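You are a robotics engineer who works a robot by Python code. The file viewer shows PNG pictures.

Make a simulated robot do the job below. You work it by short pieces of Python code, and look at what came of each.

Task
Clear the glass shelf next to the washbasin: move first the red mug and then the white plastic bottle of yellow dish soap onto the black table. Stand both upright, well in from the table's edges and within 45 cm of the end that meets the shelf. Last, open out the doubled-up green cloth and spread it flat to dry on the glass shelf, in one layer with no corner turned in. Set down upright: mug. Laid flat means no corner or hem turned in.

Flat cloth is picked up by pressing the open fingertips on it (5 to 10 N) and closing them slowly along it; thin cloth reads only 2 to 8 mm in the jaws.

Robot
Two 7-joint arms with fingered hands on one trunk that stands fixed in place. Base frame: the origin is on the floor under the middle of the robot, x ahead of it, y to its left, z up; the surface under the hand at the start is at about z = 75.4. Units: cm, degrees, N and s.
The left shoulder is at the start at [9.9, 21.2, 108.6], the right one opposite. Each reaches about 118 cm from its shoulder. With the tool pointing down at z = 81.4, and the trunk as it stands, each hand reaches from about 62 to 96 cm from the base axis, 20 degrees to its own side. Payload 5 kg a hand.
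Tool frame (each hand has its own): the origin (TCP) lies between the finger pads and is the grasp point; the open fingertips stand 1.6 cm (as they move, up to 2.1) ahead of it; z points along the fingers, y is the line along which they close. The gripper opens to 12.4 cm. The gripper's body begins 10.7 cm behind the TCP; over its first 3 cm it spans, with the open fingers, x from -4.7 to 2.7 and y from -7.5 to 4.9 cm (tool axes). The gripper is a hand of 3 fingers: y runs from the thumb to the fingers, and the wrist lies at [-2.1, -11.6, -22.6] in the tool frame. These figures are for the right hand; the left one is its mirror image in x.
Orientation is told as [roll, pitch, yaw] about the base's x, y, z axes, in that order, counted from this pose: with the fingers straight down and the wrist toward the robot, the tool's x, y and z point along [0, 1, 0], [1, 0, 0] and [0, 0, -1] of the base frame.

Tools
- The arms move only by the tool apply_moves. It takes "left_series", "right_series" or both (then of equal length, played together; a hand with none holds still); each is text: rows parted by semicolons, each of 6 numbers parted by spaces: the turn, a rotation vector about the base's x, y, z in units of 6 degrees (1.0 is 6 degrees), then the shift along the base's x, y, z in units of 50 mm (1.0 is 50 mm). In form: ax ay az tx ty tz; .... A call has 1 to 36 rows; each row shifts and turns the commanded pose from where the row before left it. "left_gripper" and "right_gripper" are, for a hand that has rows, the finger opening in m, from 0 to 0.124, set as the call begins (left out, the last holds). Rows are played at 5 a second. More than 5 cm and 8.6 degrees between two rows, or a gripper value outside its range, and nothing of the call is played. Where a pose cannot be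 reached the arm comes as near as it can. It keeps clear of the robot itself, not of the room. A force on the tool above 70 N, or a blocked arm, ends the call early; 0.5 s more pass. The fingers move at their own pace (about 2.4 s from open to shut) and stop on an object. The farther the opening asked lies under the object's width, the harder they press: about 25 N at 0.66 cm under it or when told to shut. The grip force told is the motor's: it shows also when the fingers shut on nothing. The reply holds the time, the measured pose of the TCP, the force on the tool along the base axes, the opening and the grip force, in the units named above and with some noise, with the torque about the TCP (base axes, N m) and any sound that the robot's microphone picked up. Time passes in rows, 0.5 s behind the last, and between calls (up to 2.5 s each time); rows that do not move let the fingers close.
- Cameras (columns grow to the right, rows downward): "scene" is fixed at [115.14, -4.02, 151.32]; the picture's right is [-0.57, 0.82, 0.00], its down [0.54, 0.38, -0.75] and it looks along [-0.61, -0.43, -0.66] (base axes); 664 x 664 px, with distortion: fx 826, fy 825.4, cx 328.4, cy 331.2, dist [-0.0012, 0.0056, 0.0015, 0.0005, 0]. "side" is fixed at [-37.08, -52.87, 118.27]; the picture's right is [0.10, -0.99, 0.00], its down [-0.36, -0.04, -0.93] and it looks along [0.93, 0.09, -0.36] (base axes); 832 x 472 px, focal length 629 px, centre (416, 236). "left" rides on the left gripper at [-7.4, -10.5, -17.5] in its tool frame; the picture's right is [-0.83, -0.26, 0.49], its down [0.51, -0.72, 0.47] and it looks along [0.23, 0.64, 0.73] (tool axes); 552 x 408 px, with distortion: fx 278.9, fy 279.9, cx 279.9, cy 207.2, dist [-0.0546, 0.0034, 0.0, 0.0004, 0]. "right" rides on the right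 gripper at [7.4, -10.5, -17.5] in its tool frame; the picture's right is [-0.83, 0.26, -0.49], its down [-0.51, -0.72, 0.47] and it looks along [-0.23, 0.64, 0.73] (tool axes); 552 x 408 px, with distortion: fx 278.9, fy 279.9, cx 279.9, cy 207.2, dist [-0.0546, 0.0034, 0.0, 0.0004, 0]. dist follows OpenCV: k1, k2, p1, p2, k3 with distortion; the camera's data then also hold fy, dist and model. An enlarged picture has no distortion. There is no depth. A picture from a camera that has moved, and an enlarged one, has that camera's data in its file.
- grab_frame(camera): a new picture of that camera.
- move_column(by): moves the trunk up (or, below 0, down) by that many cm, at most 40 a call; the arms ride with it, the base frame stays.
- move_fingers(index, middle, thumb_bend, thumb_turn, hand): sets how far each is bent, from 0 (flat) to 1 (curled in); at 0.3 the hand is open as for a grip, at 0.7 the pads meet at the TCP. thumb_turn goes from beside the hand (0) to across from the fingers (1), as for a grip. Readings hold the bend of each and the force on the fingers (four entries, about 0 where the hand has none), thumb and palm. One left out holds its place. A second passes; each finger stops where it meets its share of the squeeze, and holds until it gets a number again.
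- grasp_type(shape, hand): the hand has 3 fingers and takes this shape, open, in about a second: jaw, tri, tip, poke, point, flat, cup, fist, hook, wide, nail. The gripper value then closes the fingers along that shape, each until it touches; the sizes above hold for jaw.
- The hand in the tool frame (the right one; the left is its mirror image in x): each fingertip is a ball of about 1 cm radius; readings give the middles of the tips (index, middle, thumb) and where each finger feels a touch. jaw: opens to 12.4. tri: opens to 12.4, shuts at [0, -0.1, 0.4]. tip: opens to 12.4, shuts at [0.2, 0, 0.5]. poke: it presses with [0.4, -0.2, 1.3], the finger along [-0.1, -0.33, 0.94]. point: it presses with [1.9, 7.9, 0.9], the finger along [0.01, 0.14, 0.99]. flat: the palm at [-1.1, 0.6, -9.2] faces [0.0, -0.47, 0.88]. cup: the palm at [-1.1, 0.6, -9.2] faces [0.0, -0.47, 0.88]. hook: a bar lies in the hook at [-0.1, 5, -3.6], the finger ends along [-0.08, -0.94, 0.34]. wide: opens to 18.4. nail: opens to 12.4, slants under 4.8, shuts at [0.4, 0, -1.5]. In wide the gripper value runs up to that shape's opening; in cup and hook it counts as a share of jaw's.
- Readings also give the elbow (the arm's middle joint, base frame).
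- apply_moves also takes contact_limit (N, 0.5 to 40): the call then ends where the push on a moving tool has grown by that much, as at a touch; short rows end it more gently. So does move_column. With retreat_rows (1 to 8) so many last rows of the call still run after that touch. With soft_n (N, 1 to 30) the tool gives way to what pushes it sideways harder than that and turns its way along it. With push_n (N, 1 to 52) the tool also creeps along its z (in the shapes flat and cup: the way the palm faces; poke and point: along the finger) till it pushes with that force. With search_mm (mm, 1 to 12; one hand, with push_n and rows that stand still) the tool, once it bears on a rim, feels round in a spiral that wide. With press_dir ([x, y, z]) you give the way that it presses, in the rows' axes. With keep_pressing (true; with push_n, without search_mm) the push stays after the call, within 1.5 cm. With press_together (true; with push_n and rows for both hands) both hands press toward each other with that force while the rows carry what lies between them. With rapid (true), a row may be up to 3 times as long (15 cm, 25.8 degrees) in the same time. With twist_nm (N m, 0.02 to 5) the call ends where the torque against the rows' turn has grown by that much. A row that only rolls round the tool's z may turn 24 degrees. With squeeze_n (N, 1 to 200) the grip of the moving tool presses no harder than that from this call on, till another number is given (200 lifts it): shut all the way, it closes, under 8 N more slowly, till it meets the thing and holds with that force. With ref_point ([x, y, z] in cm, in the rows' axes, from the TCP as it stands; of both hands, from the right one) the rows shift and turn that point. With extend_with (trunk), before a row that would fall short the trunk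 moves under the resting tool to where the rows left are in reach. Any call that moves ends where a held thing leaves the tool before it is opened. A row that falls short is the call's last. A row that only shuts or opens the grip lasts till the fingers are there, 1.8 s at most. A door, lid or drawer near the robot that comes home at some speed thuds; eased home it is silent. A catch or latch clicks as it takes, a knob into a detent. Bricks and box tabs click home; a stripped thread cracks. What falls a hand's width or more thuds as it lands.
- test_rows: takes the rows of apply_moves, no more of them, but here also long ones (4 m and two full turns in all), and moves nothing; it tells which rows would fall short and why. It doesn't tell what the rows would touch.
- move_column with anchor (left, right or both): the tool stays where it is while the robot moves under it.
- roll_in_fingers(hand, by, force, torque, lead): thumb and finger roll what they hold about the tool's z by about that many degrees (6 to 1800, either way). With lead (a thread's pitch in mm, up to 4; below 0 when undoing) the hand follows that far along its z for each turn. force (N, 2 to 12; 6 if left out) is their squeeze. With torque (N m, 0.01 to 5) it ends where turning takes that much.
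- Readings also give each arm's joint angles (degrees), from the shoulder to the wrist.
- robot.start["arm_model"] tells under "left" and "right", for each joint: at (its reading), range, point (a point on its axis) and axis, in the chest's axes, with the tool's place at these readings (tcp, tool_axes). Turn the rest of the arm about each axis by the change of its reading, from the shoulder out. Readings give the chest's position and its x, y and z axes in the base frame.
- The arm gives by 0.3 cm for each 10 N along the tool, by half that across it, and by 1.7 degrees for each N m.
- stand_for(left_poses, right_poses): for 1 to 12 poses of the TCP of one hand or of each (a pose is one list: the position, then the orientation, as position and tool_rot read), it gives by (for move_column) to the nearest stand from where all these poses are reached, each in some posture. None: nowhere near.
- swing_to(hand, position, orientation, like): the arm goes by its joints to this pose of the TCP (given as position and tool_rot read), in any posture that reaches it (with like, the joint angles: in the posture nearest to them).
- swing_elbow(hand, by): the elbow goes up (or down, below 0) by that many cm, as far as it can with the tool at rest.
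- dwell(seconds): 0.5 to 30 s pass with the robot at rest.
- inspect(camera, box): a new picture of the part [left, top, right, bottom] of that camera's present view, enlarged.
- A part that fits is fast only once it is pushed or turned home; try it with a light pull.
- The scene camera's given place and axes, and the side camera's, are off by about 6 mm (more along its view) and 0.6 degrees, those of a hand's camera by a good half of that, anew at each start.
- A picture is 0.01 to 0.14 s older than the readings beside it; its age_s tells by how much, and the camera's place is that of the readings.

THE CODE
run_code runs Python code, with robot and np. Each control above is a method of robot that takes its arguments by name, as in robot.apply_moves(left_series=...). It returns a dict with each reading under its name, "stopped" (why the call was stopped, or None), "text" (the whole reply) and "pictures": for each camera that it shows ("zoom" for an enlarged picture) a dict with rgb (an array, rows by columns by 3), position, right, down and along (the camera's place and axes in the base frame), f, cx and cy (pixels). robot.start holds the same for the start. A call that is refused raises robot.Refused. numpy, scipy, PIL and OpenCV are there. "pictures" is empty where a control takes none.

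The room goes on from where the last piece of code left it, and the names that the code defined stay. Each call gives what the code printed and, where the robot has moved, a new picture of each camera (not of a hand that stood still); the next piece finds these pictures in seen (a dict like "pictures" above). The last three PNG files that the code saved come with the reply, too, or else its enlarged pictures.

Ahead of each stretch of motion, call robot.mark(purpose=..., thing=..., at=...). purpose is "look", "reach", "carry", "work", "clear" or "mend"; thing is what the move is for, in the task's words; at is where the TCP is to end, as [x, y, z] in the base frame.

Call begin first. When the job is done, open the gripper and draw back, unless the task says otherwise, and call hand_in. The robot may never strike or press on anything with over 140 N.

Request:
begin()

```text
The code runs in /workdir/runs/start0.
t: 0.0
left_position: [74.36, -7.85, 103.56]
left_tool_rot: [0.0, 0.0, 0.1]
left_force: [0.3, 0.0, 0.4]
left_torque: [-0.01, 0.01, 0.04]
left_grip_width: 12.35
left_finger_force: 0.1
left_shape: jaw
left_bend: [0.3, 0.3, 0.3, 0.97]
left_finger forces: [0.0, 0.0, 0.0, 0.0, 0.1, 0.1]
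left_fingertips: [[-0.89, 7.11, 0.38], [1.65, 7.17, 0.49], [0.03, -7.23, 0.22]]
left_joint angles: [113.9, 14.1, -53.2, 104.9, 44.4, -115.2, 63.9]
left_elbow: [56.38, 30.0, 100.77]
right_position: [57.79, -60.66, 105.4]
right_tool_rot: [-0.1, 0.0, 0.0]
right_force: [-0.6, 0.4, 0.2]
right_torque: [0.01, 0.01, -0.02]
right_grip_width: 12.34
right_finger_force: 0.0
right_shape: jaw
right_bend: [0.3, 0.3, 0.3, 0.97]
right_finger forces: [0.1, 0.0, 0.0, 0.0, 0.0, 0.0]
right_fingertips: [[0.9, 7.08, 0.4], [-1.62, 7.26, 0.47], [0.0, -7.22, 0.23]]
right_joint angles: [67.2, 117.5, -27.3, 110.2, 109.4, -51.3, 8.0]
right_elbow: [2.27, -63.97, 128.08]
trunk travel left (down, up): [-27.5, 28.8]
chest position: [8.29, 0.01, 109.69]
chest axes: [[0.8074, 0.0002, -0.59], [-0.0002, 1.0, 0.0], [0.59, 0.0001, 0.8074]]
at 0 s; pictures: scene, right, left, side
```

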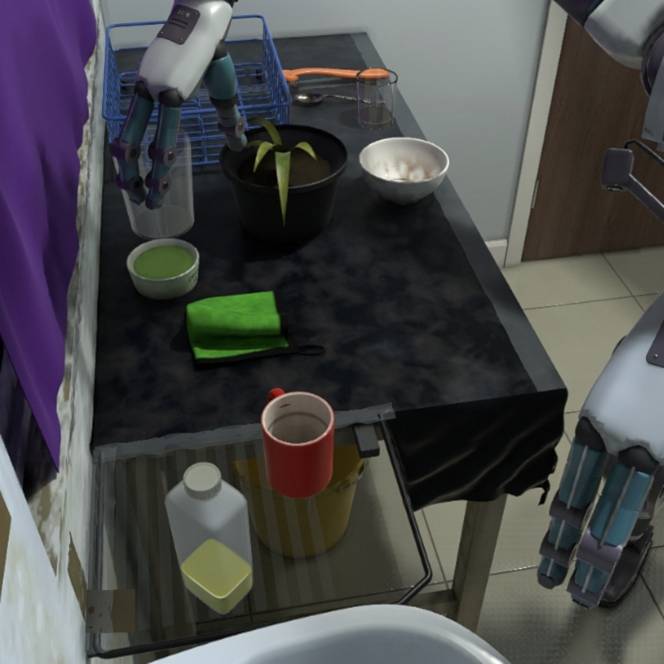

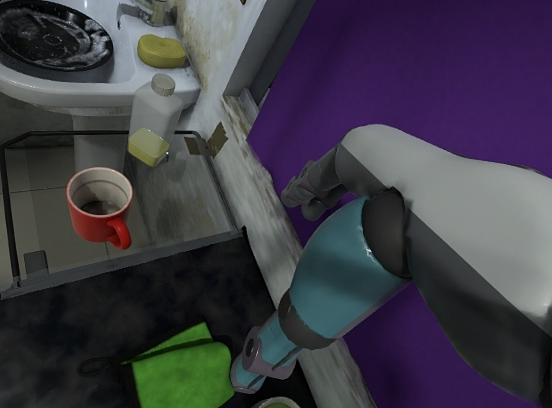

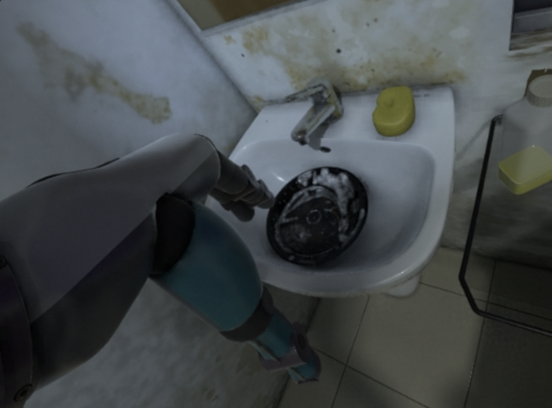

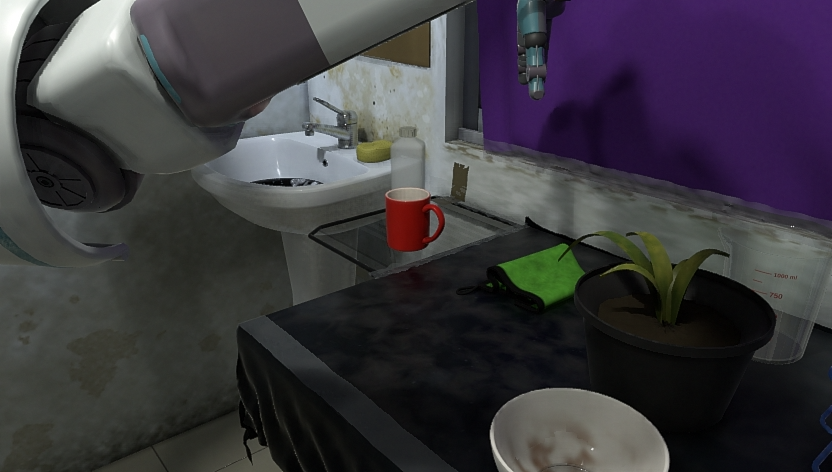

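```python
import numpy as np, cv2, json
from PIL import Image
S=robot.start
print(S.keys())
for k,p in S['pictures'].items():
    print(k,{a:(b if a!='rgb' else b.shape) for a,b in p.items()})
print(S['arm_model'])
z1=robot.inspect(camera='scene',box=[150,260,350,400])
z2=robot.inspect(camera='scene',box=[70,370,450,664])
z3=robot.inspect(camera='side',box=[290,100,620,340])
print(z1['text'])
```

```text
dict_keys(['stopped', 'text', 't', 'left_position', 'left_tool_rot', 'left_force', 'left_torque', 'left_grip_width', 'left_finger_force', 'left_shape', 'left_bend', 'left_finger forces', 'left_fingertips', 'left_joint angles', 'left_elbow', 'right_position', 'right_tool_rot', 'right_force', 'right_torque', 'right_grip_width', 'right_finger_force', 'right_shape', 'right_bend', 'right_finger forces', 'right_fingertips', 'right_joint angles', 'right_elbow', 'trunk travel left (down, up)', 'chest position', 'chest axes', 'pictures', 'arm_model'])
scene {'position': array([115.14,  -4.02, 151.32]), 'right': array([-0.5726,  0.8198,  0.    ]), 'down': array([ 0.5427,  0.379 , -0.7496]), 'along': array([-0.6145, -0.4292, -0.6619]), 'f': 826.0, 'cx': 328.4, 'cy': 331.2, 'fy': 825.4, 'dist': array([-0.0012,  0.0056,  0.0015,  0.0005,  0.    ]), 'model': 'radial', 'age_s': 0.114, 'rgb': (664, 664, 3)}
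right {'position': array([ 47.45, -53.41, 123.02]), 'right': array([ 0.2618, -0.8303,  0.4921]), 'down': array([-0.7217, -0.5068, -0.4714]), 'along': array([ 0.6407, -0.2318, -0.7319]), 'f': 278.9, 'cx': 279.9, 'cy': 207.2, 'fy': 279.9, 'dist': array([-0.0546,  0.0034,  0.    ,  0.0004,  0.    ]), 'model': 'radial', 'age_s': 0.086, 'rgb': (408, 552, 3)}
left {'position': array([ 63.89, -15.17, 121.13]), 'right': array([-0.261 , -0.83  , -0.4928]), 'down': array([-0.7219,  0.5067, -0.4712]), 'along': array([ 0.6409,  0.2329, -0.7314]), 'f': 278.9, 'cx': 279.9, 'cy': 207.2, 'fy': 279.9, 'dist': array([-0.0546,  0.0034,  0.    ,  0.0004,  0.    ]), 'model': 'radial', 'age_s': 0.094, 'rgb': (408, 552, 3)}
side {'position': array([-37.08, -52.87, 118.27]), 'right': array([ 0.0994, -0.995 ,  0.    ]), 'down': array([-0.3615, -0.0361, -0.9317]), 'along': array([ 0.927 ,  0.0926, -0.3633]), 'f': 629.1, 'cx': 416.0, 'cy': 236.0, 'age_s': 0.097, 'rgb': (472, 832, 3)}
{'left': {'at': [113.9, 14.07, -53.19, 104.91, 44.35, -115.17, 63.93], 'range': [[-66.0, 170.0], [-23.0, 147.0], [-147.0, 147.0], [2.0, 144.0], [-164.0, 164.0], [-115.0, 115.0], [-172.0, 172.0]], 'point': [[2.0, 12.79, 0.0], [2.0, 21.17, 0.0], [14.73, 24.66, 5.64], [44.19, 30.01, 21.05], [43.1, 18.65, 30.12], [34.37, -5.76, 45.27], [39.63, -5.76, 43.67]], 'axis': [[0.0, -1.0, 0.0], [-0.4051, 0.0, 0.9143], [-0.8868, -0.2431, -0.393], [0.4576, -0.5812, -0.6729], [0.2908, 0.813, -0.5044], [-0.2603, -0.4401, -0.8594], [-0.957, -0.0007, 0.2902]], 'slides': [False, False, False, False, False, False, False], 'tcp': [57.02, -7.88, 33.88], 'tool_axes': [[-0.0009, 1.0, -0.0005], [0.8077, 0.001, 0.5896], [0.5896, 0.0001, -0.8077]]}, 'right': {'at': [67.18, 117.51, -27.26, 110.23, 109.36, -51.3, 8.0], 'range': [[-66.0, 170.0], [-23.0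, 147.0], [-147.0, 147.0], [2.0, 144.0], [-164.0, 164.0], [-115.0, 115.0], [-172.0, 172.0]], 'point': [[2.0, -12.8, 0.0], [2.0, -21.17, 0.0], [-4.11, -33.9, 2.57], [-15.78, -64.37, 10.94], [-4.71, -66.09, 20.27], [19.98, -62.84, 37.06], [25.24, -62.84, 35.47]], 'axis': [[0.0, -1.0, 0.0], [-0.3878, 0.0, -0.9218], [-0.4257, -0.887, 0.1791], [-0.5491, 0.4105, 0.728], [0.822, 0.1081, 0.5591], [0.0397, -0.9903, 0.1331], [0.9573, -0.0004, -0.2891]], 'slides': [False, False, False, False, False, False, False], 'tcp': [42.64, -60.72, 25.7], 'tool_axes': [[0.0005, 1.0, 0.0001], [0.807, -0.0004, 0.5905], [0.5905, -0.0002, -0.807]]}}
3.32 times; it has an f, cx and cy of its own
at 0 s; pictures: 002_zoom.png, 003_zoom.png, 004_zoom.png
```

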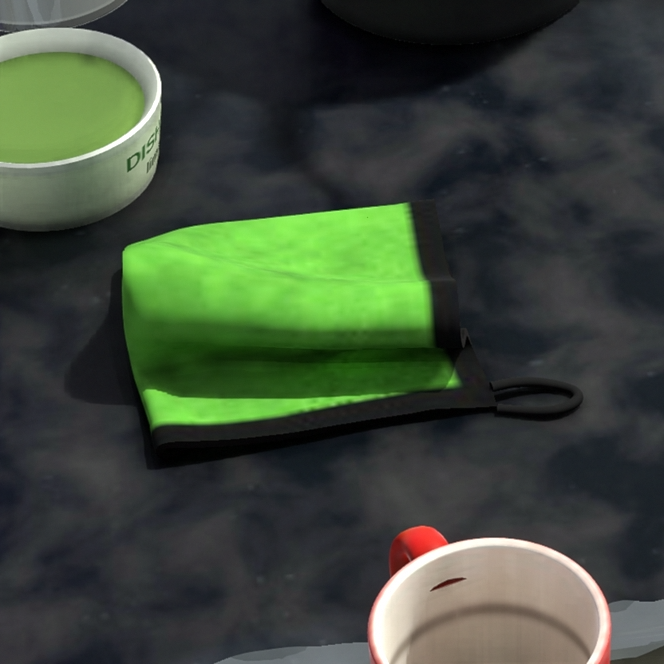

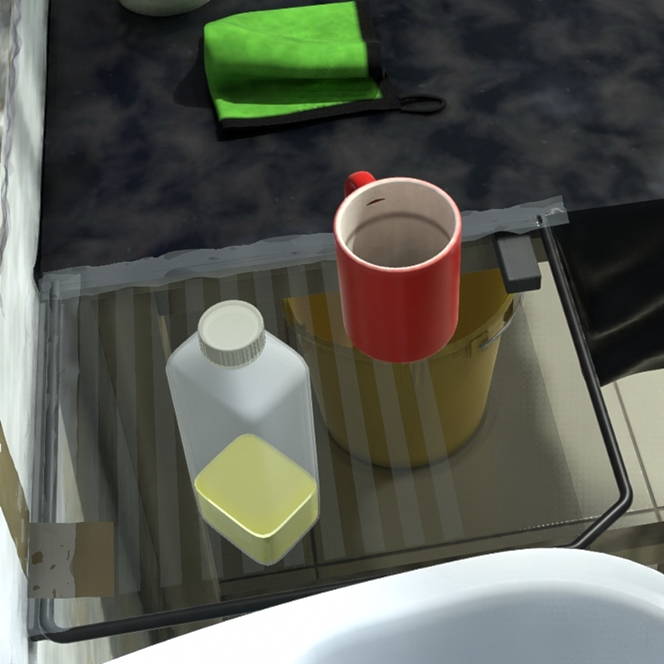

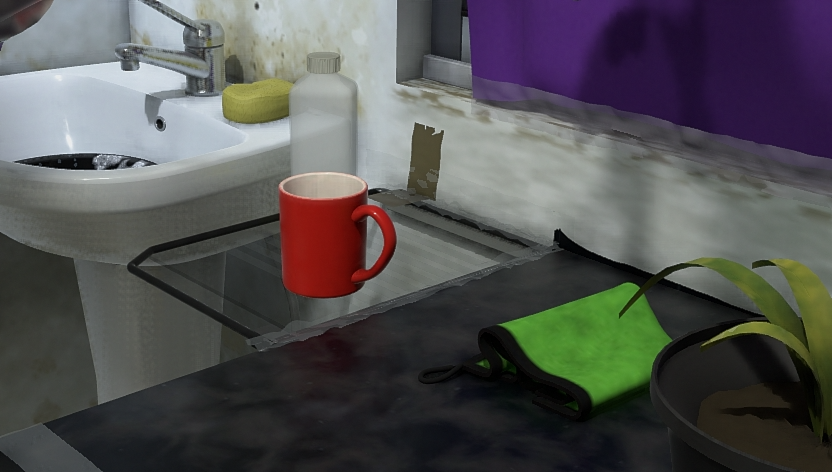

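```python
def ray(p,u,v):
    fx=p['f']; fy=p.get('fy',fx)
    if 'dist' in p and p['dist'] is not None:
        K=np.array([[fx,0,p['cx']],[0,fy,p['cy']],[0,0,1.]])
        q=cv2.undistortPoints(np.array([[[u,v]]],float),K,np.array(p['dist'],float))[0,0]
    else:
        q=[(u-p['cx'])/fx,(v-p['cy'])/fy]
    d=np.array(p['along'])+q[0]*np.array(p['right'])+q[1]*np.array(p['down'])
    return np.array(p['position'],float),d/np.linalg.norm(d)
def onz(p,u,v,z):
    o,d=ray(p,u,v); return o+d*(z-o[2])/d[2]
def proj(p,X):
    X=np.atleast_2d(np.array(X,float))-np.array(p['position'])
    c=np.stack([X@p['right'],X@p['down'],X@p['along']],1)
    fx=p['f']; fy=p.get('fy',fx)
    K=np.array([[fx,0,p['cx']],[0,fy,p['cy']],[0,0,1.]])
    d=np.array(p['dist'],float) if 'dist' in p and p['dist'] is not None else np.zeros(5)
    return cv2.projectPoints(c,np.zeros(3),np.zeros(3),K,d)[0][:,0]
def tri(*obs):
    A=np.zeros((3,3));b=np.zeros(3);R=[]
    for p,u,v in obs:
        o,d=ray(p,u,v);M=np.eye(3)-np.outer(d,d);A+=M;b+=M@o;R.append((o,M))
    X=np.linalg.solve(A,b)
    return X,[round(float(np.linalg.norm(M@(X-o))),2) for o,M in R]
np.set_printoptions(precision=2,suppress=True)
def zoom(cam,box):
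    return robot.inspect(camera=cam,box=box)['pictures']['zoom']
Z1=z1['pictures']['zoom'];Z2=z2['pictures']['zoom'];Z3=z3['pictures']['zoom']
P0=S['pictures']
Z4=zoom('side',[450,225,600,325])
Z5=zoom('right',[60,290,260,408])
Z6=zoom('scene',[180,270,330,380])
print({a:(b if a!='rgb' else b.shape) for a,b in Z4.items()})
```

```text
{'position': array([-37.08, -52.87, 118.27]), 'right': array([ 0.1 , -0.99,  0.  ]), 'down': array([-0.36, -0.04, -0.93]), 'along': array([ 0.93,  0.09, -0.36]), 'f': 2969.6, 'cx': -98.5, 'cy': 51.9, 'age_s': 0.097, 'rgb': (472, 832, 3)}
at 0 s; pictures: 005_zoom.png, 006_zoom.png, 007_zoom.png
```

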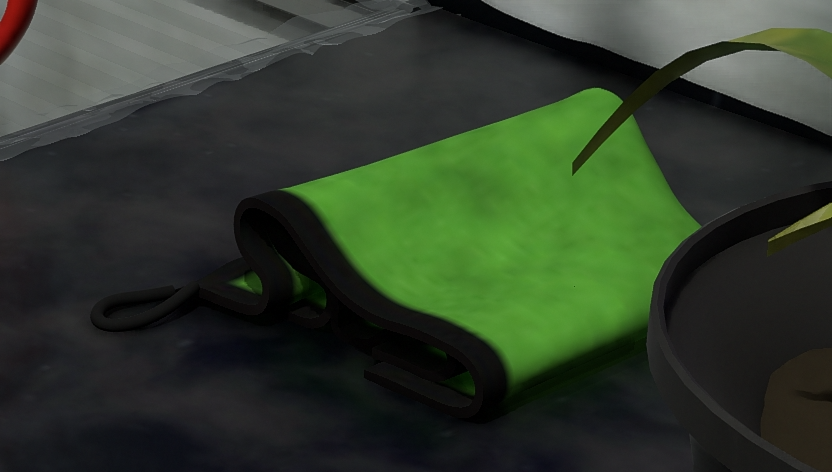

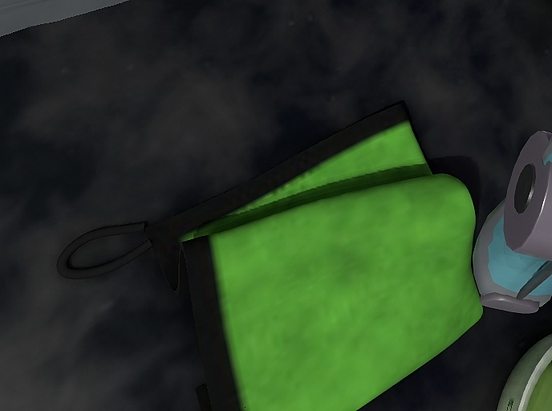

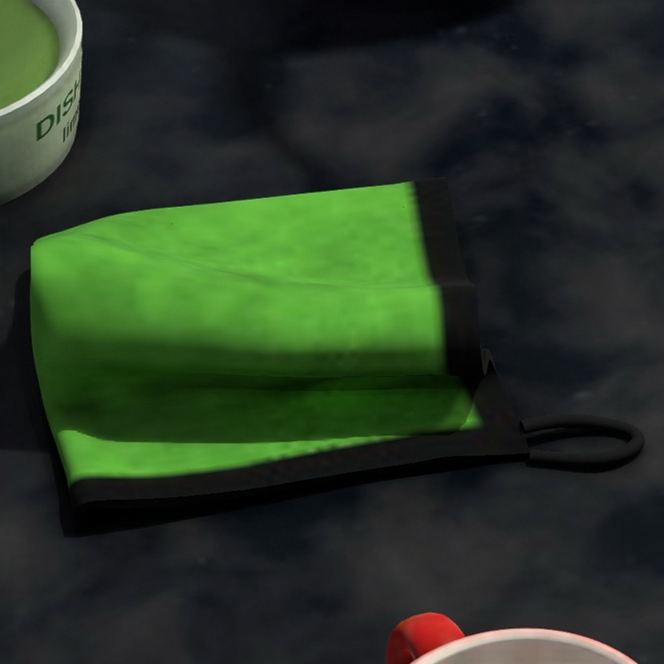

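```python
def bright(p,name,g=0.45,scale=1.5,crop=None):
    a=p['rgb'].astype(float)/255
    a=(np.clip(a,0,1)**g*255).astype(np.uint8)
    if crop: a=a[crop[1]:crop[3],crop[0]:crop[2]]
    a=cv2.resize(a,None,fx=scale,fy=scale,interpolation=cv2.INTER_CUBIC)
    Image.fromarray(a).save(name)
def stack(cam,box,n=6):
    ps=[zoom(cam,box) for i in range(n)]
    p=dict(ps[0]); p['rgb']=np.mean([q['rgb'].astype(float) for q in ps],0)
    return p
def stretch(p,name,hi=70,scale=1.5,crop=None):
    a=np.clip(p['rgb'].astype(float)/hi,0,1)**0.8*255
    a=a.astype(np.uint8)
    if crop: a=a[crop[1]:crop[3],crop[0]:crop[2]]
    a=cv2.resize(a,None,fx=scale,fy=scale,interpolation=cv2.INTER_CUBIC)
    Image.fromarray(a).save(name)
Z7=stack('side',[455,250,560,315],3)
stretch(Z7,'a.png',60,1.4)
stretch(Z6,'b.png',70,1.5)
Z8=stack('right',[70,315,250,408],3)
stretch(Z8,'c.png',60,2)
```

```text
at 0 s; pictures: a.png, b.png, c.png
```

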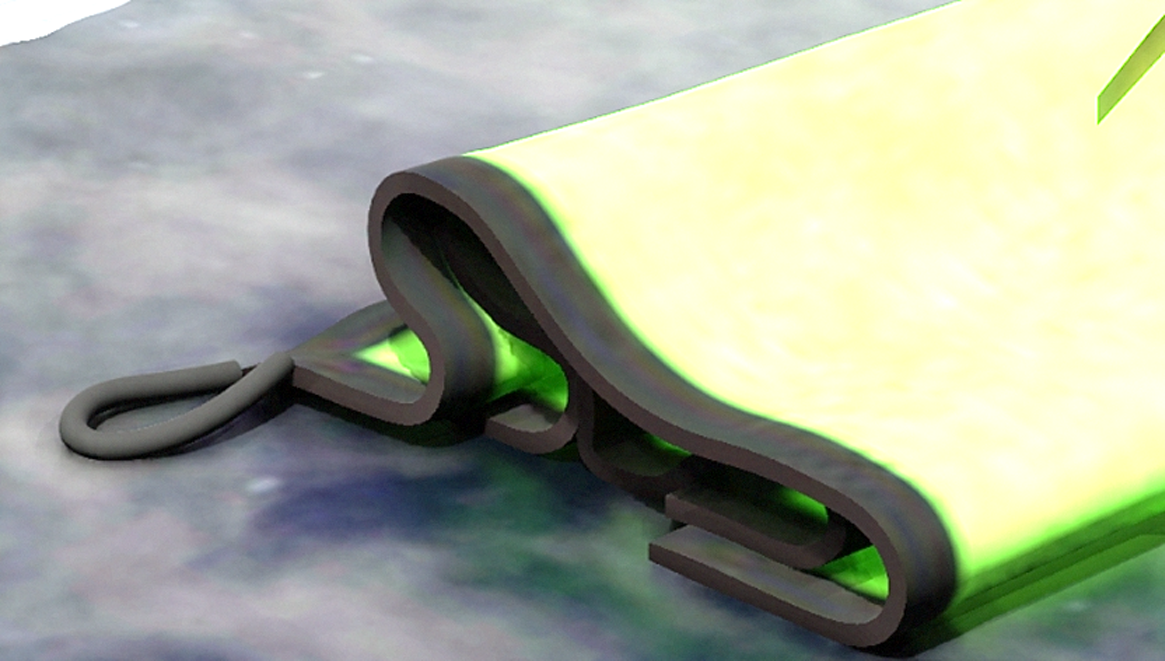

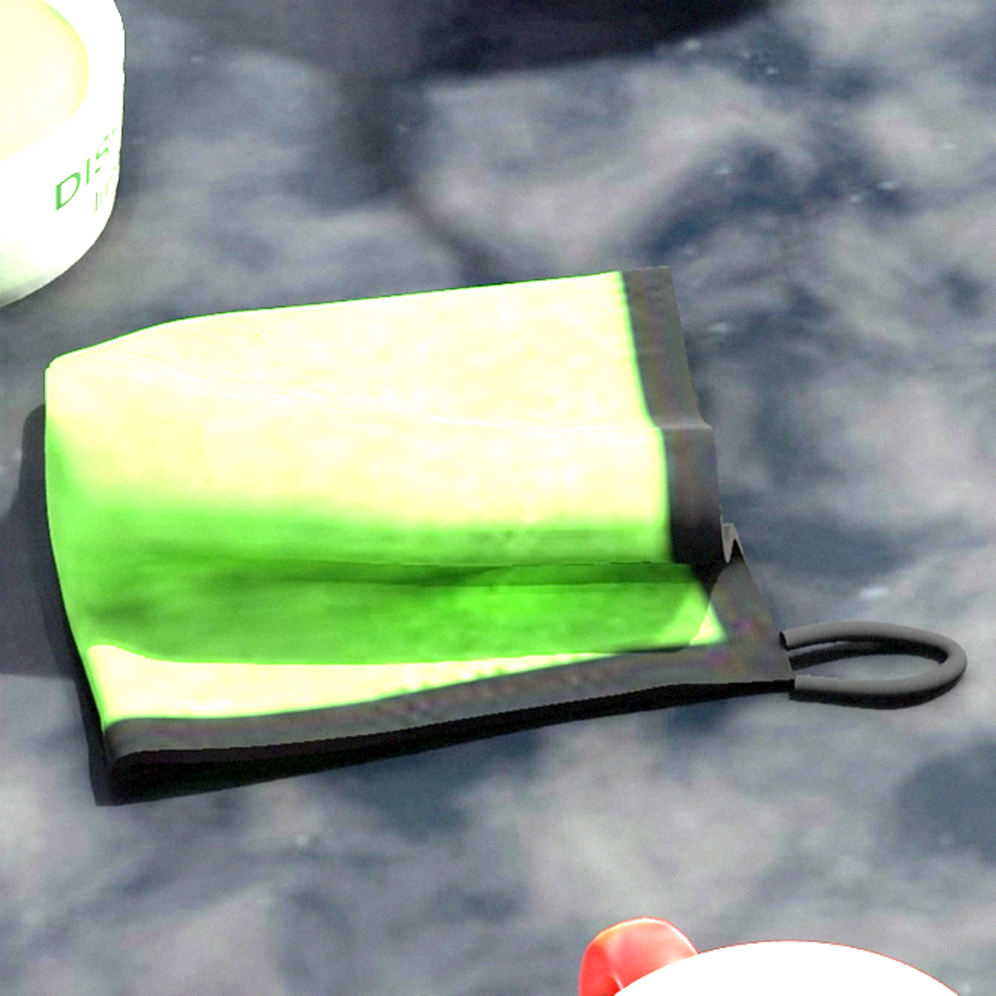

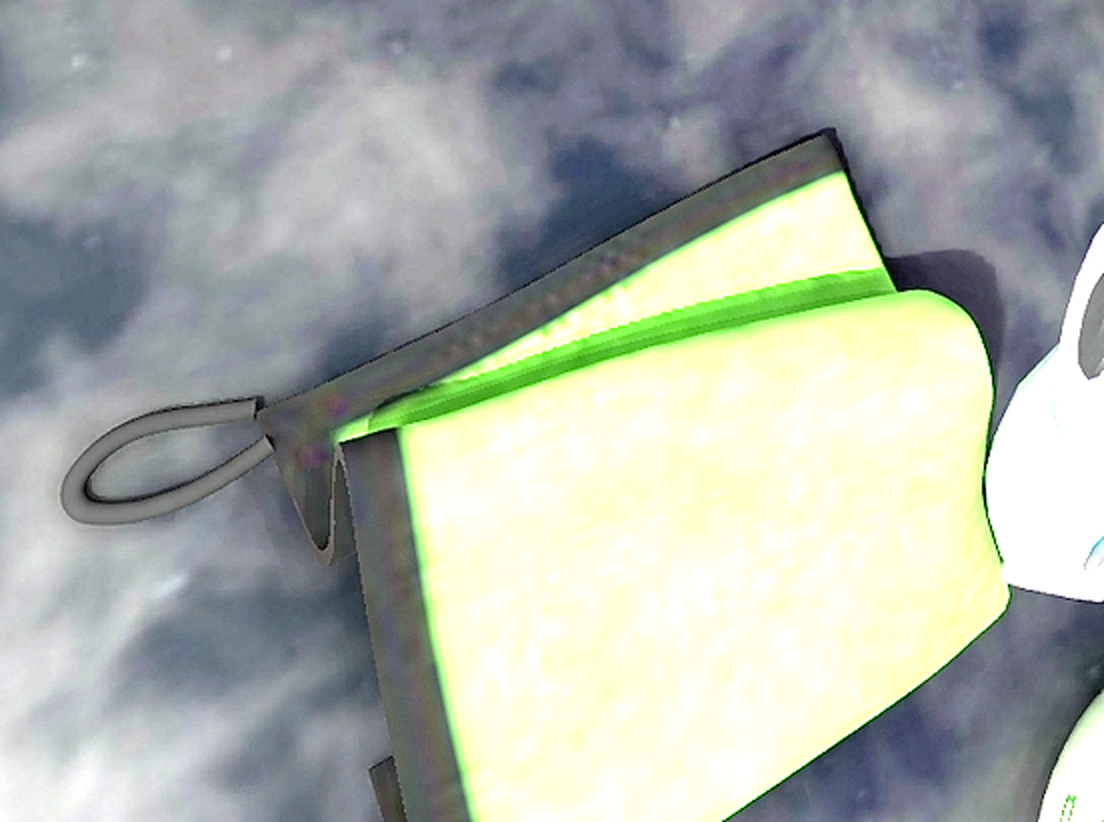

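```python
def o7(u,v): return (Z7,u/1.4,v/1.4)
def o6(u,v): return (Z6,u/1.5,v/1.5)
def o8(u,v): return (Z8,u/2,v/2)
print('loop corner',tri(o7(293,362),o6(788,660),o8(262,420)))
print('loop corner sc/right',tri(o6(788,660),o8(262,420)))
print('loop corner side/right',tri(o7(293,362),o8(262,420)))
print('loop corner side/sc',tri(o7(293,362),o6(788,660)))
print('loop tip',tri(o7(68,430),o6(958,660),o8(75,503)))
print('fold corner',tri(o6(108,750),o8(828,135)))
print('ridge hem top',tri(o7(410,170),o6(712,470),o8(345,480)))
print('S bottom',tri(o7(430,415),o6(730,525),o8(328,555)))
print('under corner',tri(o7(650,545),o8(370,768)))
print('far hem',tri(o7(890,545),o6(668,268)))
# mug
print('mug top',tri((Z2,397,224),(Z3,323,185),(P0['right'],99,191)))
print('cap top',tri((Z2,231,326),(Z3,323,55),(P0['right'],164,80)))
sc=P0['scene'];sd=P0['side'];rc=P0['right'];lc=P0['left']
print('shelf/table wall corner',tri((Z2,40,278),(Z3,560,245),(rc,243,233)))
print('shelf/table front corner',tri((Z2,565,200),(Z3,250,345)))
print('rail corner',tri((Z2,627,495),(Z3,131,266),(rc,4,146),(lc,461,277)))
print('rail corner2',tri((rc,32,132),(lc,478,313)))
print('table front corner',tri((sc,566,389),(sd,238,323)))
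```

```text
loop corner (array([ 50.15, -53.63,  76.16]), [0.25, 0.56, 0.73])
loop corner sc/right (array([ 50.06, -53.58,  75.87]), [0.63, 0.63])
loop corner side/right (array([ 49.64, -53.45,  76.58]), [0.37, 0.37])
loop corner side/sc (array([ 50.64, -53.87,  76.12]), [0.05, 0.05])
loop tip (array([ 47.84, -50.85,  75.97]), [0.36, 0.73, 0.63])
fold corner (array([ 60.44, -62.63,  76.31]), [0.64, 0.64])
ridge hem top (array([ 49.58, -55.58,  79.73]), [0.18, 0.75, 0.66])
S bottom (array([ 48.21, -56.17,  76.66]), [0.37, 0.84, 0.52])
under corner (array([ 44.81, -58.82,  76.27]), [0.07, 0.07])
far hem (array([ 43.27, -62.29,  77.4 ]), [0.27, 0.27])
mug top (array([ 66.78, -41.04,  85.15]), [0.73, 0.18, 0.78])
cap top (array([ 83.44, -39.15,  93.38]), [0.49, 0.1, 0.56])
shelf/table wall corner (array([ 78.28, -63.17,  76.  ]), [0.51, 0.26, 0.62])
shelf/table front corner (array([ 52.31, -37.35,  76.47]), [0.64, 0.64])
rail corner (array([ 71.5 , -22.13,  76.  ]), [1.08, 0.87, 1.94, 3.09])
rail corner2 (array([ 71.58, -22.51,  76.69]), [2.19, 2.19])
table front corner (array([ 36.45, -21.34,  75.67]), [0.41, 0.41])
at 0 s; pictures: none, as the robot has not moved
```

```python
O=np.array([36.45,-21.34,0]);U=np.array([1,-1,0])/2**.5;V=np.array([1,1,0])/2**.5  # U to wall, V toward basin (right-handed with z)
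def T(u,v,z): return O+u*U+v*V+np.array([0,0,z])
def iT(X):
    X=np.array(X,float)-O; return np.stack([X@U,X@V,X[...,2]],-1)
def ortho(p,z,ur,vr,s=8,grid=5,g=0.6,name=None):
    us=np.arange(ur[0],ur[1],1/s);vs=np.arange(vr[1],vr[0],-1/s)
    uu,vv=np.meshgrid(us,vs)
    X=O+uu[...,None]*U+vv[...,None]*V+np.array([0,0,z])
    q=proj(p,X.reshape(-1,3)).reshape(uu.shape+(2,)).astype(np.float32)
    im=cv2.remap((np.clip(p['rgb']/255.,0,1)**g*255).astype(np.uint8),q[...,0],q[...,1],cv2.INTER_CUBIC)
    im=np.ascontiguousarray(im)
    for u in range(int(np.ceil(ur[0]/grid))*grid,int(ur[1]),grid):
        x=int((u-ur[0])*s); cv2.putText(im,str(u),(x+2,12),0,0.4,(255,255,0),1)
        for v in range(int(np.ceil(vr[0]/grid))*grid,int(vr[1]),grid):
            y=int((vr[1]-v)*s); cv2.drawMarker(im,(x,y),(255,255,0),cv2.MARKER_CROSS,5,1)
    for v in range(int(np.ceil(vr[0]/grid))*grid,int(vr[1]),grid):
        y=int((vr[1]-v)*s); cv2.putText(im,str(v),(2,y-2),0,0.4,(0,255,255),1)
    if name: Image.fromarray(im).save(name)
    return im
ortho(sc,75.6,(-10,70),(-70,40),9,name='a.png')
ortho(rc,75.6,(-10,70),(-35,40),9,name='b.png')
ortho(sd,75.6,(-10,70),(-70,40),9,name='c.png')
for n,X in dict(mug=[66.78,-41.04,85.15],cap=[83.44,-39.15,93.38],loopc=[50.15,-53.63,76.16],fold=[60.44,-62.63,76.3],under=[44.81,-58.82,76.27],farhem=[43.27,-62.29,77.4],rsh=[9.9,-21.2,108.6],lsh=[9.9,21.2,108.6],rh=S['right_position'],lh=S['left_position']).items(): print(n,iT(X))
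```

```text
mug [35.38  7.52 85.15]
cap [45.82 20.63 93.38]
loopc [ 32.52 -13.15  76.16]
fold [ 46.16 -12.23  76.3 ]
under [ 32.41 -20.59  76.27]
farhem [ 33.78 -24.13  77.4 ]
rsh [-18.87 -18.67 108.6 ]
lsh [-48.85  11.31 108.6 ]
rh [ 42.89 -12.71 105.4 ]
lh [ 17.27  36.35 103.56]
at 0 s; pictures: a.png, b.png, c.png
```

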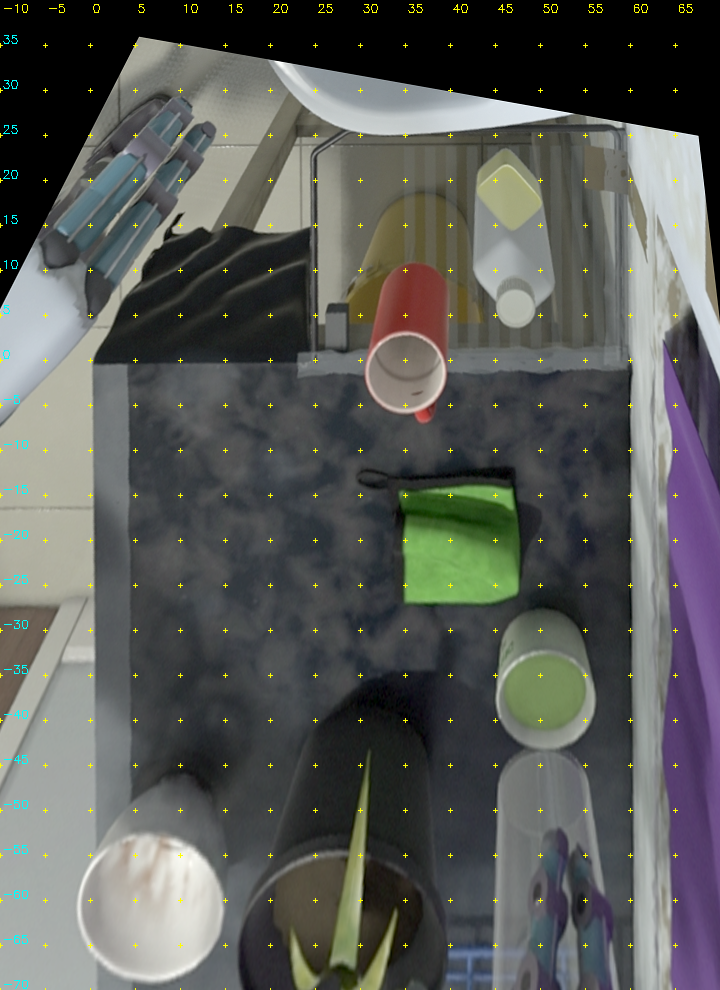

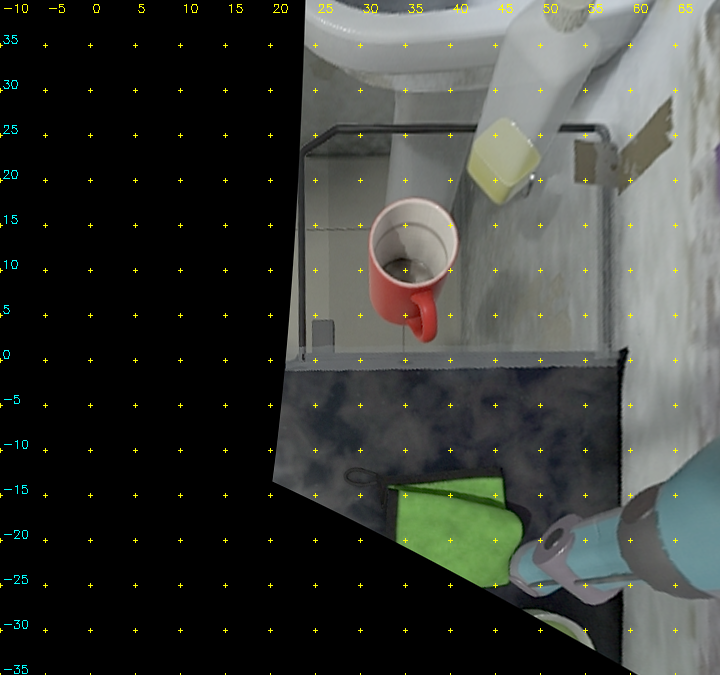

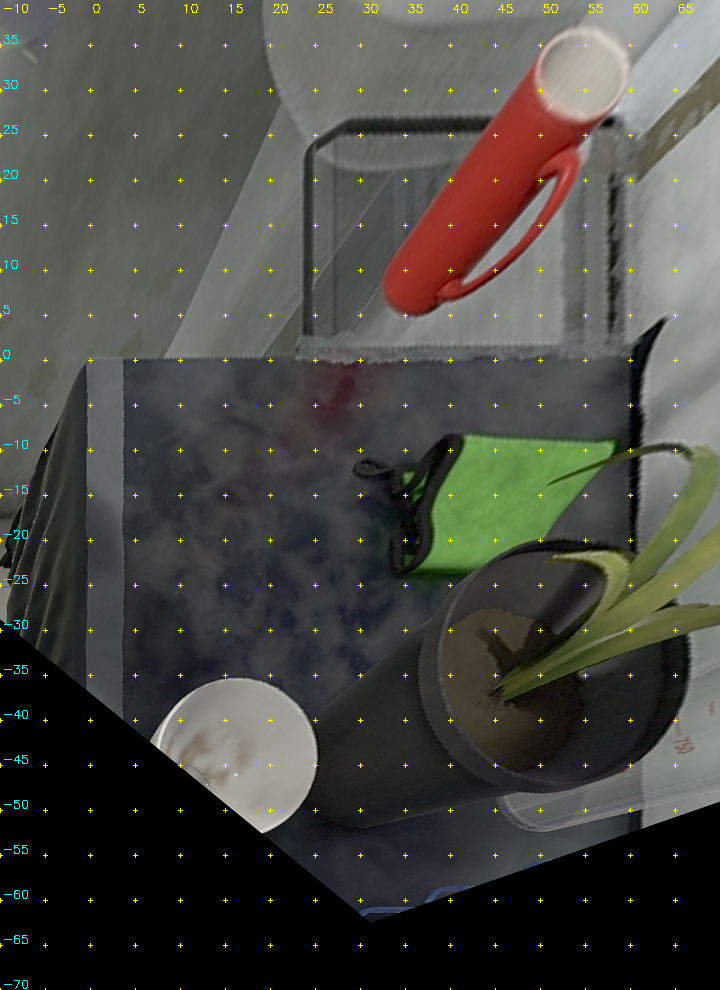

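```python
from scipy.spatial.transform import Rotation as Rot
R0=np.array([[0,1,0],[1,0,0],[0,0,-1.]]).T
def Rtool(rpy): return Rot.from_euler('xyz',rpy,degrees=True).as_matrix()@R0
def rpy_of(R): return Rot.from_matrix(R@R0.T).as_euler('xyz',degrees=True)
def tips(r,h): return np.array(r[h+'_position'])+np.array(r[h+'_fingertips'])@Rtool(r[h+'_tool_rot']).T
def marks(p,X,rad=None,g=0.7,col=(255,0,0),im=None):
    if im is None: im=np.ascontiguousarray((np.clip(p['rgb']/255.,0,1)**g*255).astype(np.uint8))
    X=np.atleast_2d(X)
    for x,q in zip(X,proj(p,X)):
        if not np.all(np.abs(q)<1e4): continue
        d=(x-p['position'])@p['along']
        if d<=0: continue
        c=(int(round(q[0])),int(round(q[1])))
        cv2.drawMarker(im,c,col,cv2.MARKER_CROSS,7,1)
        if rad: cv2.circle(im,c,int(round(rad*p['f']/d)),col,1)
    return im
Za=zoom('scene',[105,90,255,240]);Zb=zoom('scene',[520,500,650,630]);Zc=zoom('side',[465,30,605,110])
Image.fromarray(marks(Za,tips(S,'right'),1.0)).save('a.png')
Image.fromarray(marks(Zb,tips(S,'left'),1.0)).save('b.png')
Image.fromarray(marks(Zc,tips(S,'right'),1.0)).save('c.png')
pts=[(293,375),(340,393),(390,412),(420,415),(437,390),(432,350),(405,310),(380,265),(375,215),(400,180),(440,190),(490,240),(540,320),(600,395),(660,435),(740,462),(820,495),(880,545),(897,590),(880,630),(850,637),(750,597),(650,552)]
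def onu(p,u,v,uu):
    o,d=ray(p,u,v); return o+d*(uu-(o-O)@U)/(d@U)
H=np.array([iT(onu(Z7,a/1.4,b/1.4,33.2)) for a,b in pts]);print(H, np.linalg.norm(np.diff(H,axis=0),axis=1).sum())
```

```text
[[ 33.2  -12.76  75.75]
 [ 33.2  -13.76  75.83]
 [ 33.2  -14.8   75.91]
 [ 33.2  -15.41  76.09]
 [ 33.2  -15.73  76.62]
 [ 33.2  -15.59  77.22]
 [ 33.2  -15.01  77.66]
 [ 33.2  -14.46  78.2 ]
 [ 33.2  -14.32  78.96]
 [ 33.2  -14.79  79.69]
 [ 33.2  -15.59  79.81]
 [ 33.2  -16.63  79.38]
 [ 33.2  -17.68  78.48]
 [ 33.2  -18.9   77.74]
 [ 33.2  -20.07  77.55]
 [ 33.2  -21.56  77.71]
 [ 33.2  -23.03  77.77]
 [ 33.2  -24.14  77.44]
 [ 33.2  -24.49  76.88]
 [ 33.2  -24.25  76.16]
 [ 33.2  -23.74  75.84]
 [ 33.2  -21.91  75.72]
 [ 33.2  -20.02  75.67]] 22.853699627384092
at 0 s; pictures: a.png, b.png, c.png
```

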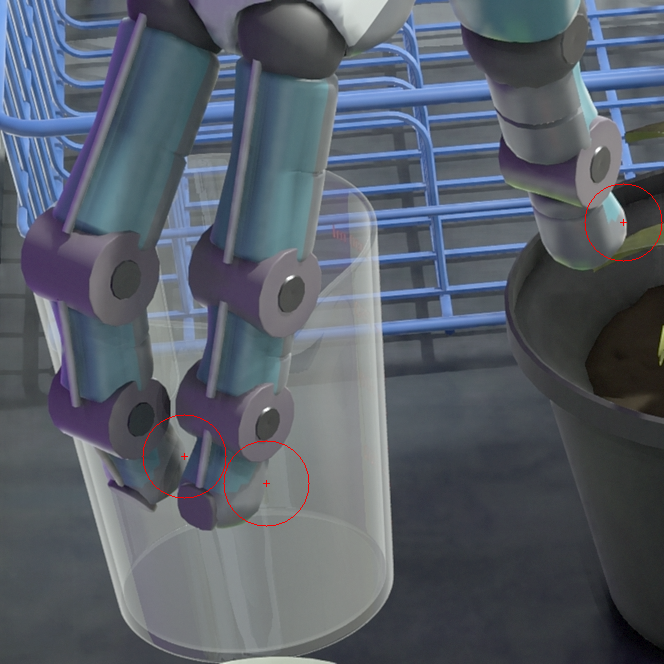

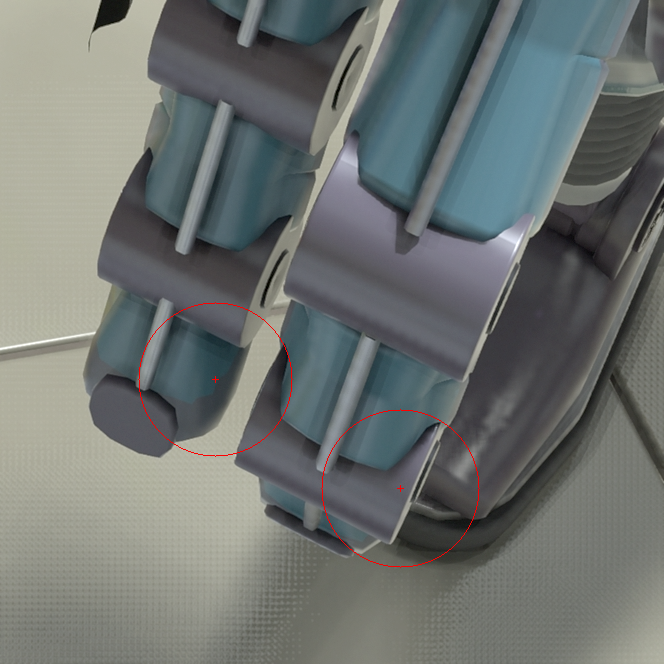

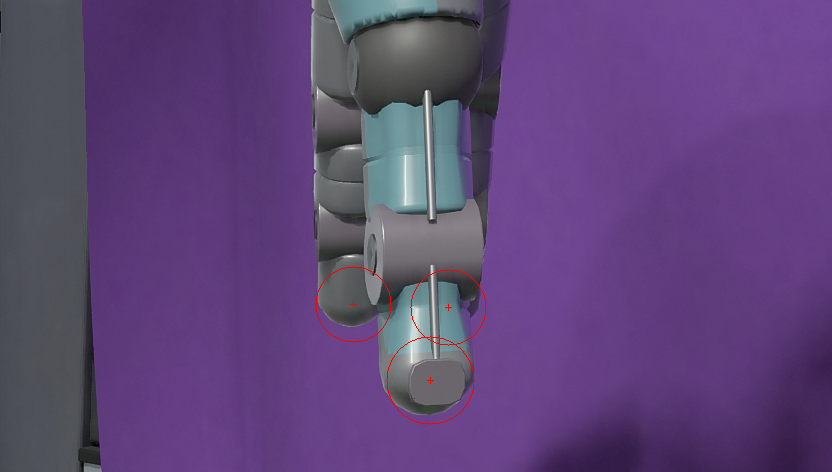

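```python
Zd=zoom('right',[0,60,260,310]);Ze=zoom('left',[430,50,552,230]);Zf=zoom('side',[350,115,490,265])
def up(p,name,s,g=0.7,crop=None):
    a=(np.clip(p['rgb']/255.,0,1)**g*255).astype(np.uint8)
    if crop: a=a[crop[1]:crop[3],crop[0]:crop[2]]
    Image.fromarray(cv2.resize(a,None,fx=s,fy=s,interpolation=cv2.INTER_CUBIC)).save(name)
up(Zd,'a.png',2);up(Ze,'b.png',2);up(Zf,'c.png',1.5)
```

```text
at 0 s; pictures: a.png, b.png, c.png
```

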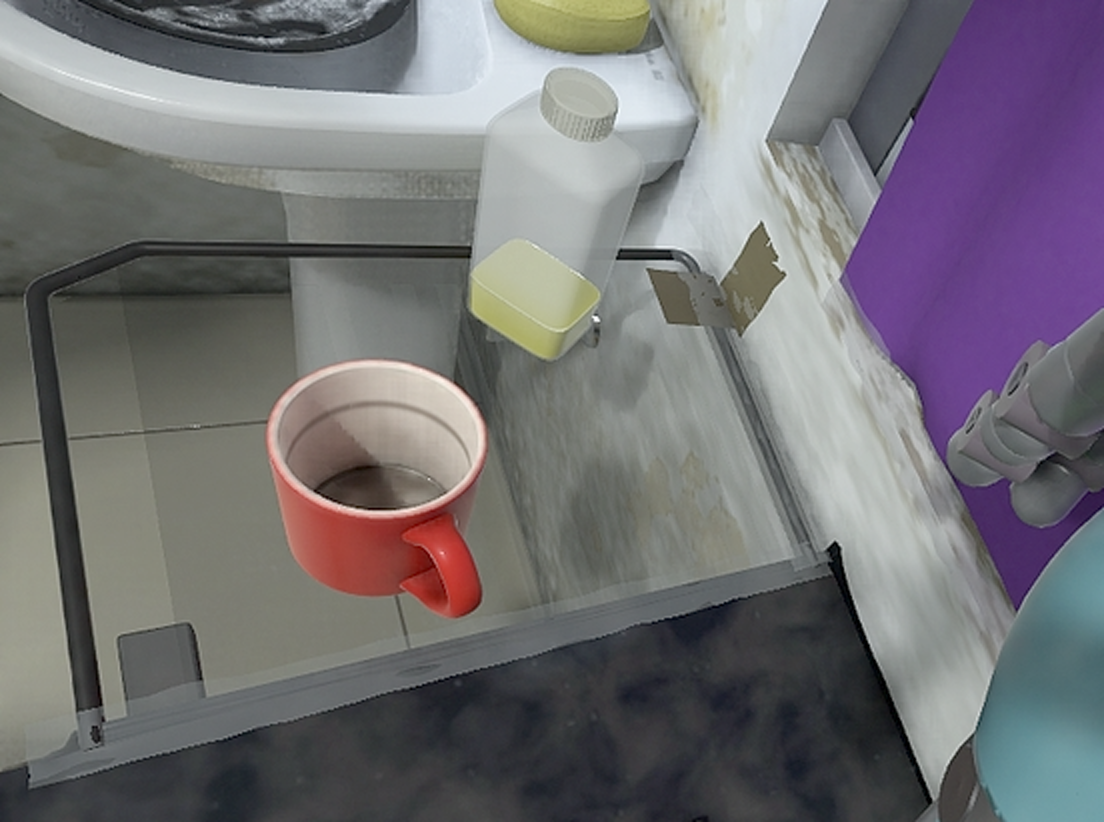

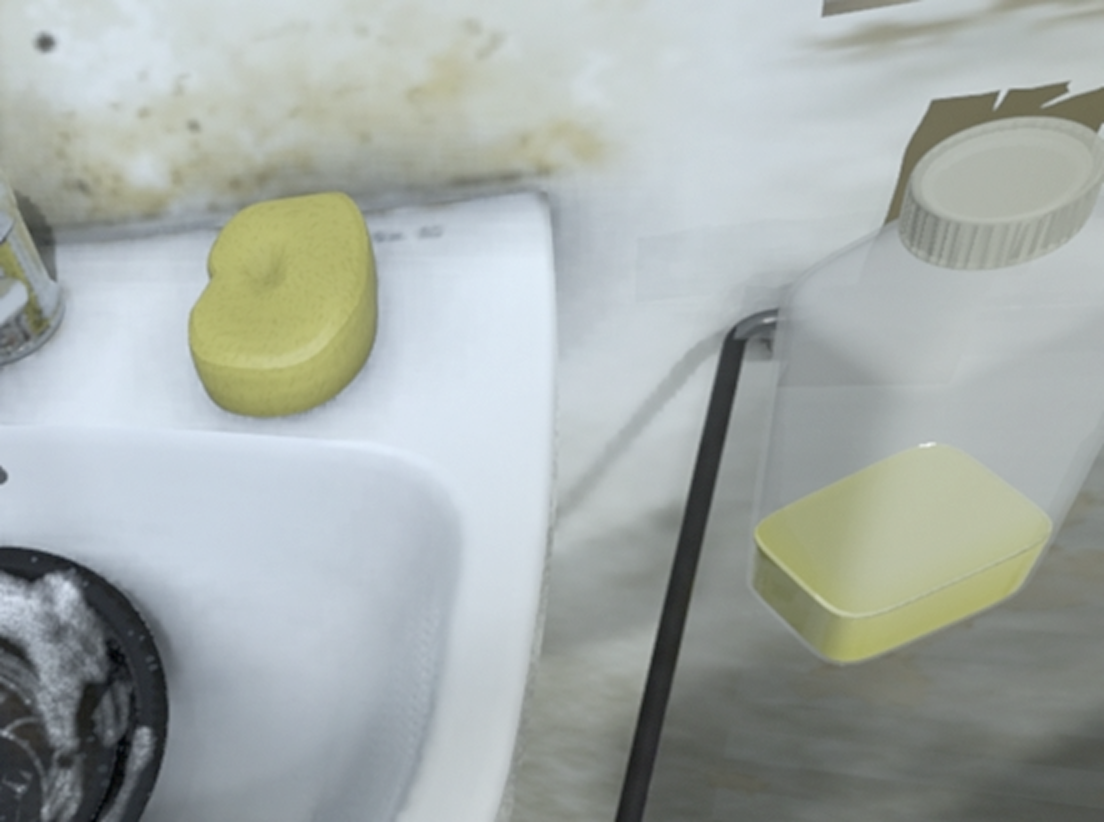

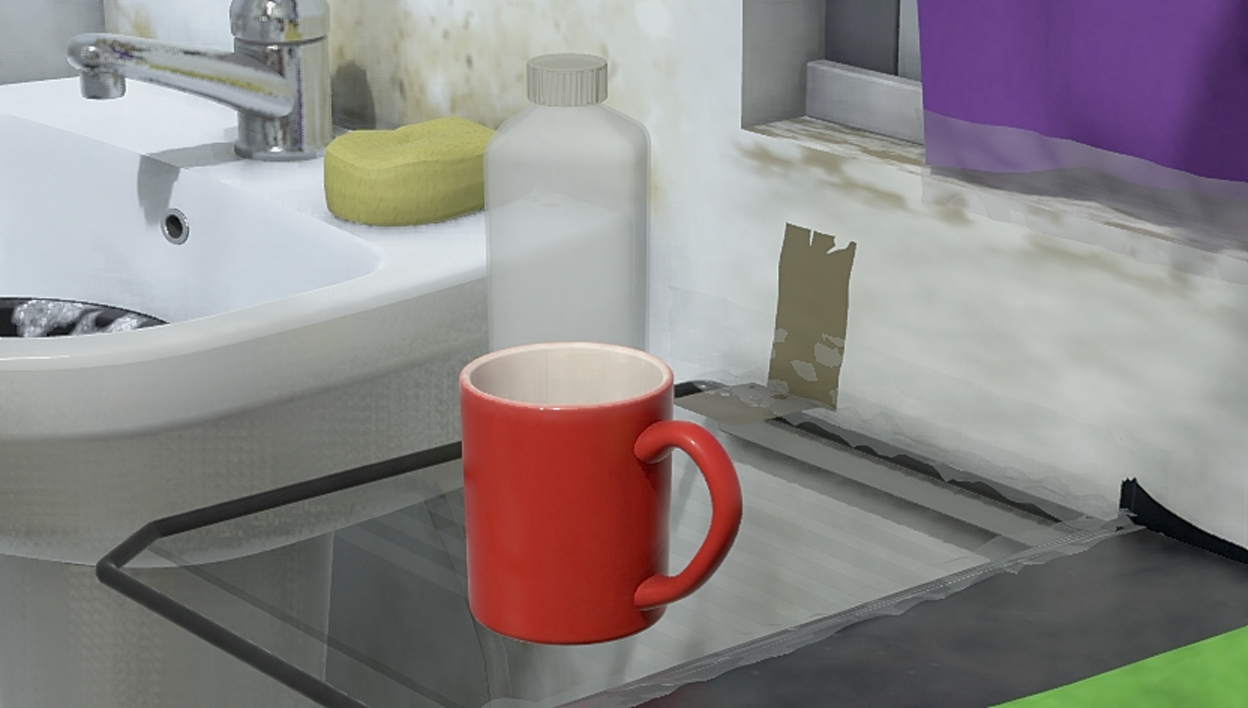

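```python
from scipy.optimize import least_squares
def od(u,v): return ('right',Zd,u/2,v/2)
def oe(u,v): return ('left',Ze,u/2,v/2)
def of(u,v): return ('side',Zf,u/1.5,v/1.5)
def o2(u,v): return ('scene',Z2,u,v)
feat={
 'loopc':[('side',)+o7(293,362),('scene',)+o6(788,660),('right',)+o8(262,420)],
 'looptip':[('side',)+o7(70,432),('scene',)+o6(957,662),('right',)+o8(75,503)],
 'Sb':[('side',)+o7(436,385),('scene',)+o6(730,525),('right',)+o8(328,558)],
 'under':[('side',)+o7(650,545),('right',)+o8(370,768)],
 'mug':[o2(397.5,223),of(567,375),od(377,437)],
 'cap':[o2(231,326),of(567,62),od(580,94),oe(1007,172)],
 'tapeTL':[of(787,223),od(762,221),oe(931,100)],
 'tapeTR':[of(857,242),od(786,274)],
 'tapeB1':[of(672,401),od(647,268),o2(116,596)],
 'tapeB2':[od(665,323),o2(113,522)],
 'rail1':[of(103,572),od(35,293),o2(627,497)],
 'rail2':[of(153,530),od(137,248)],
 'tfc':[('scene',sc,566,389),('side',sd,238,323)],
 'win':[of(742,129),od(766,141),oe(822,16)],
 'clip1':[od(118,637),o2(541,277)],
 'clip2':[od(190,622),o2(507,281)],
}
tr=tips(S,'right');tl=tips(S,'left')
known=[(tr[1],('scene',Za,140,462)),(tr[0],('scene',Za,224,488)),(tr[2],('scene',Za,580,226)),(tl[1],('scene',Zb,165,375)),(tr[0],('side',Zc,353,291)),(tr[2],('side',Zc,426,372))]
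cams=['scene','side','right','left']
def corr(p,c):
    q=dict(p);B=np.array([p['right'],p['down'],p['along']]).T
    u_,s_,vt=np.linalg.svd(B);B=u_@vt
    B2=B@Rot.from_rotvec(np.radians(c[3:])).as_matrix()
    q['position']=np.array(p['position'])+B@c[:3]
    q['right'],q['down'],q['along']=B2.T
    return q
names=list(feat)
X0=np.array([tri(*[o[1:] for o in feat[n]])[0] for n in names])
def rayres(p,u,v,X):
    o,d=ray(p,u,v);w=X-o; e=w-d*(w@d); return np.array([e@p['right'],e@p['down']])
def res(x,show=False):
    C=dict(zip(cams,x[:24].reshape(4,6)));X=x[24:].reshape(-1,3);r=[]
    for c in cams: r+=list(C[c]/(np.array([.4,.4,.7,.4,.4,.4])*(1 if c in('scene','side') else .55)))
    for n,Xi in zip(names,X):
        e=[rayres(corr(p,C[c]),u,v,Xi) for c,p,u,v in feat[n]]
        if show: print(n,iT(Xi),np.round(np.linalg.norm(e,axis=1),2))
        r+=list(np.ravel(e)/0.1)
    for Xk,(c,p,u,v) in known:
        e=rayres(corr(p,C[c]),u,v,Xk); r+=list(e/0.15)
        if show: print(c,e)
    return np.array(r)
sol=least_squares(res,np.r_[np.zeros(24),X0.ravel()],loss='soft_l1')
res(sol.x,True);CAL=dict(zip(cams,sol.x[:24].reshape(4,6)));print(CAL)
```

```text
loopc [ 31.87 -13.03  75.36] [0.51 0.07 0.06]
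looptip [ 28.33 -12.72  75.08] [0.12 0.09 0.27]
Sb [ 32.44 -16.32  76.14] [0.11 0.15 0.05]
under [ 32.45 -20.6   75.08] [0.01 0.01]
mug [34.88  7.81 84.49] [0.04 0.06 0.1 ]
cap [45.47 21.01 92.81] [0.01 0.03 0.05 0.03]
tapeTL [59.29 22.19 83.29] [0.04 0.03 0.02]
tapeTR [59.33 17.64 83.34] [0.01 0.01]
tapeB1 [54.28 24.89 75.04] [0.25 0.07 0.13]
tapeB2 [54.2  20.12 75.06] [0.1  0.09]
rail1 [23.41 23.71 74.57] [0.01 0.02 0.01]
rail2 [27.43 26.54 74.61] [0.02 0.03]
tfc [-1.62  0.4  74.87] [0. 0.]
win [59.3  25.38 87.14] [0.07 0.07 0.03]
clip1 [24.53  5.16 73.88] [0.03 0.02]
clip2 [26.99  5.17 73.98] [0.02 0.02]
scene [ 0.11 -0.04]
scene [ 0.03 -0.03]
scene [-0.11  0.08]
scene [1.05 0.31]
side [0.07 0.02]
side [ 0.05 -0.09]
{'scene': array([ 1.25,  0.18, -2.16, -0.11,  0.06,  0.27]), 'side': array([ 0.1 ,  0.2 , -2.41, -0.35, -0.34,  0.12]), 'right': array([ 0.01, -0.12,  0.05, -0.1 ,  0.06,  0.09]), 'left': array([-0.03,  0.04,  0.09, -0.04, -0.06,  0.01])}
at 0 s; pictures: none, as the robot has not moved
```

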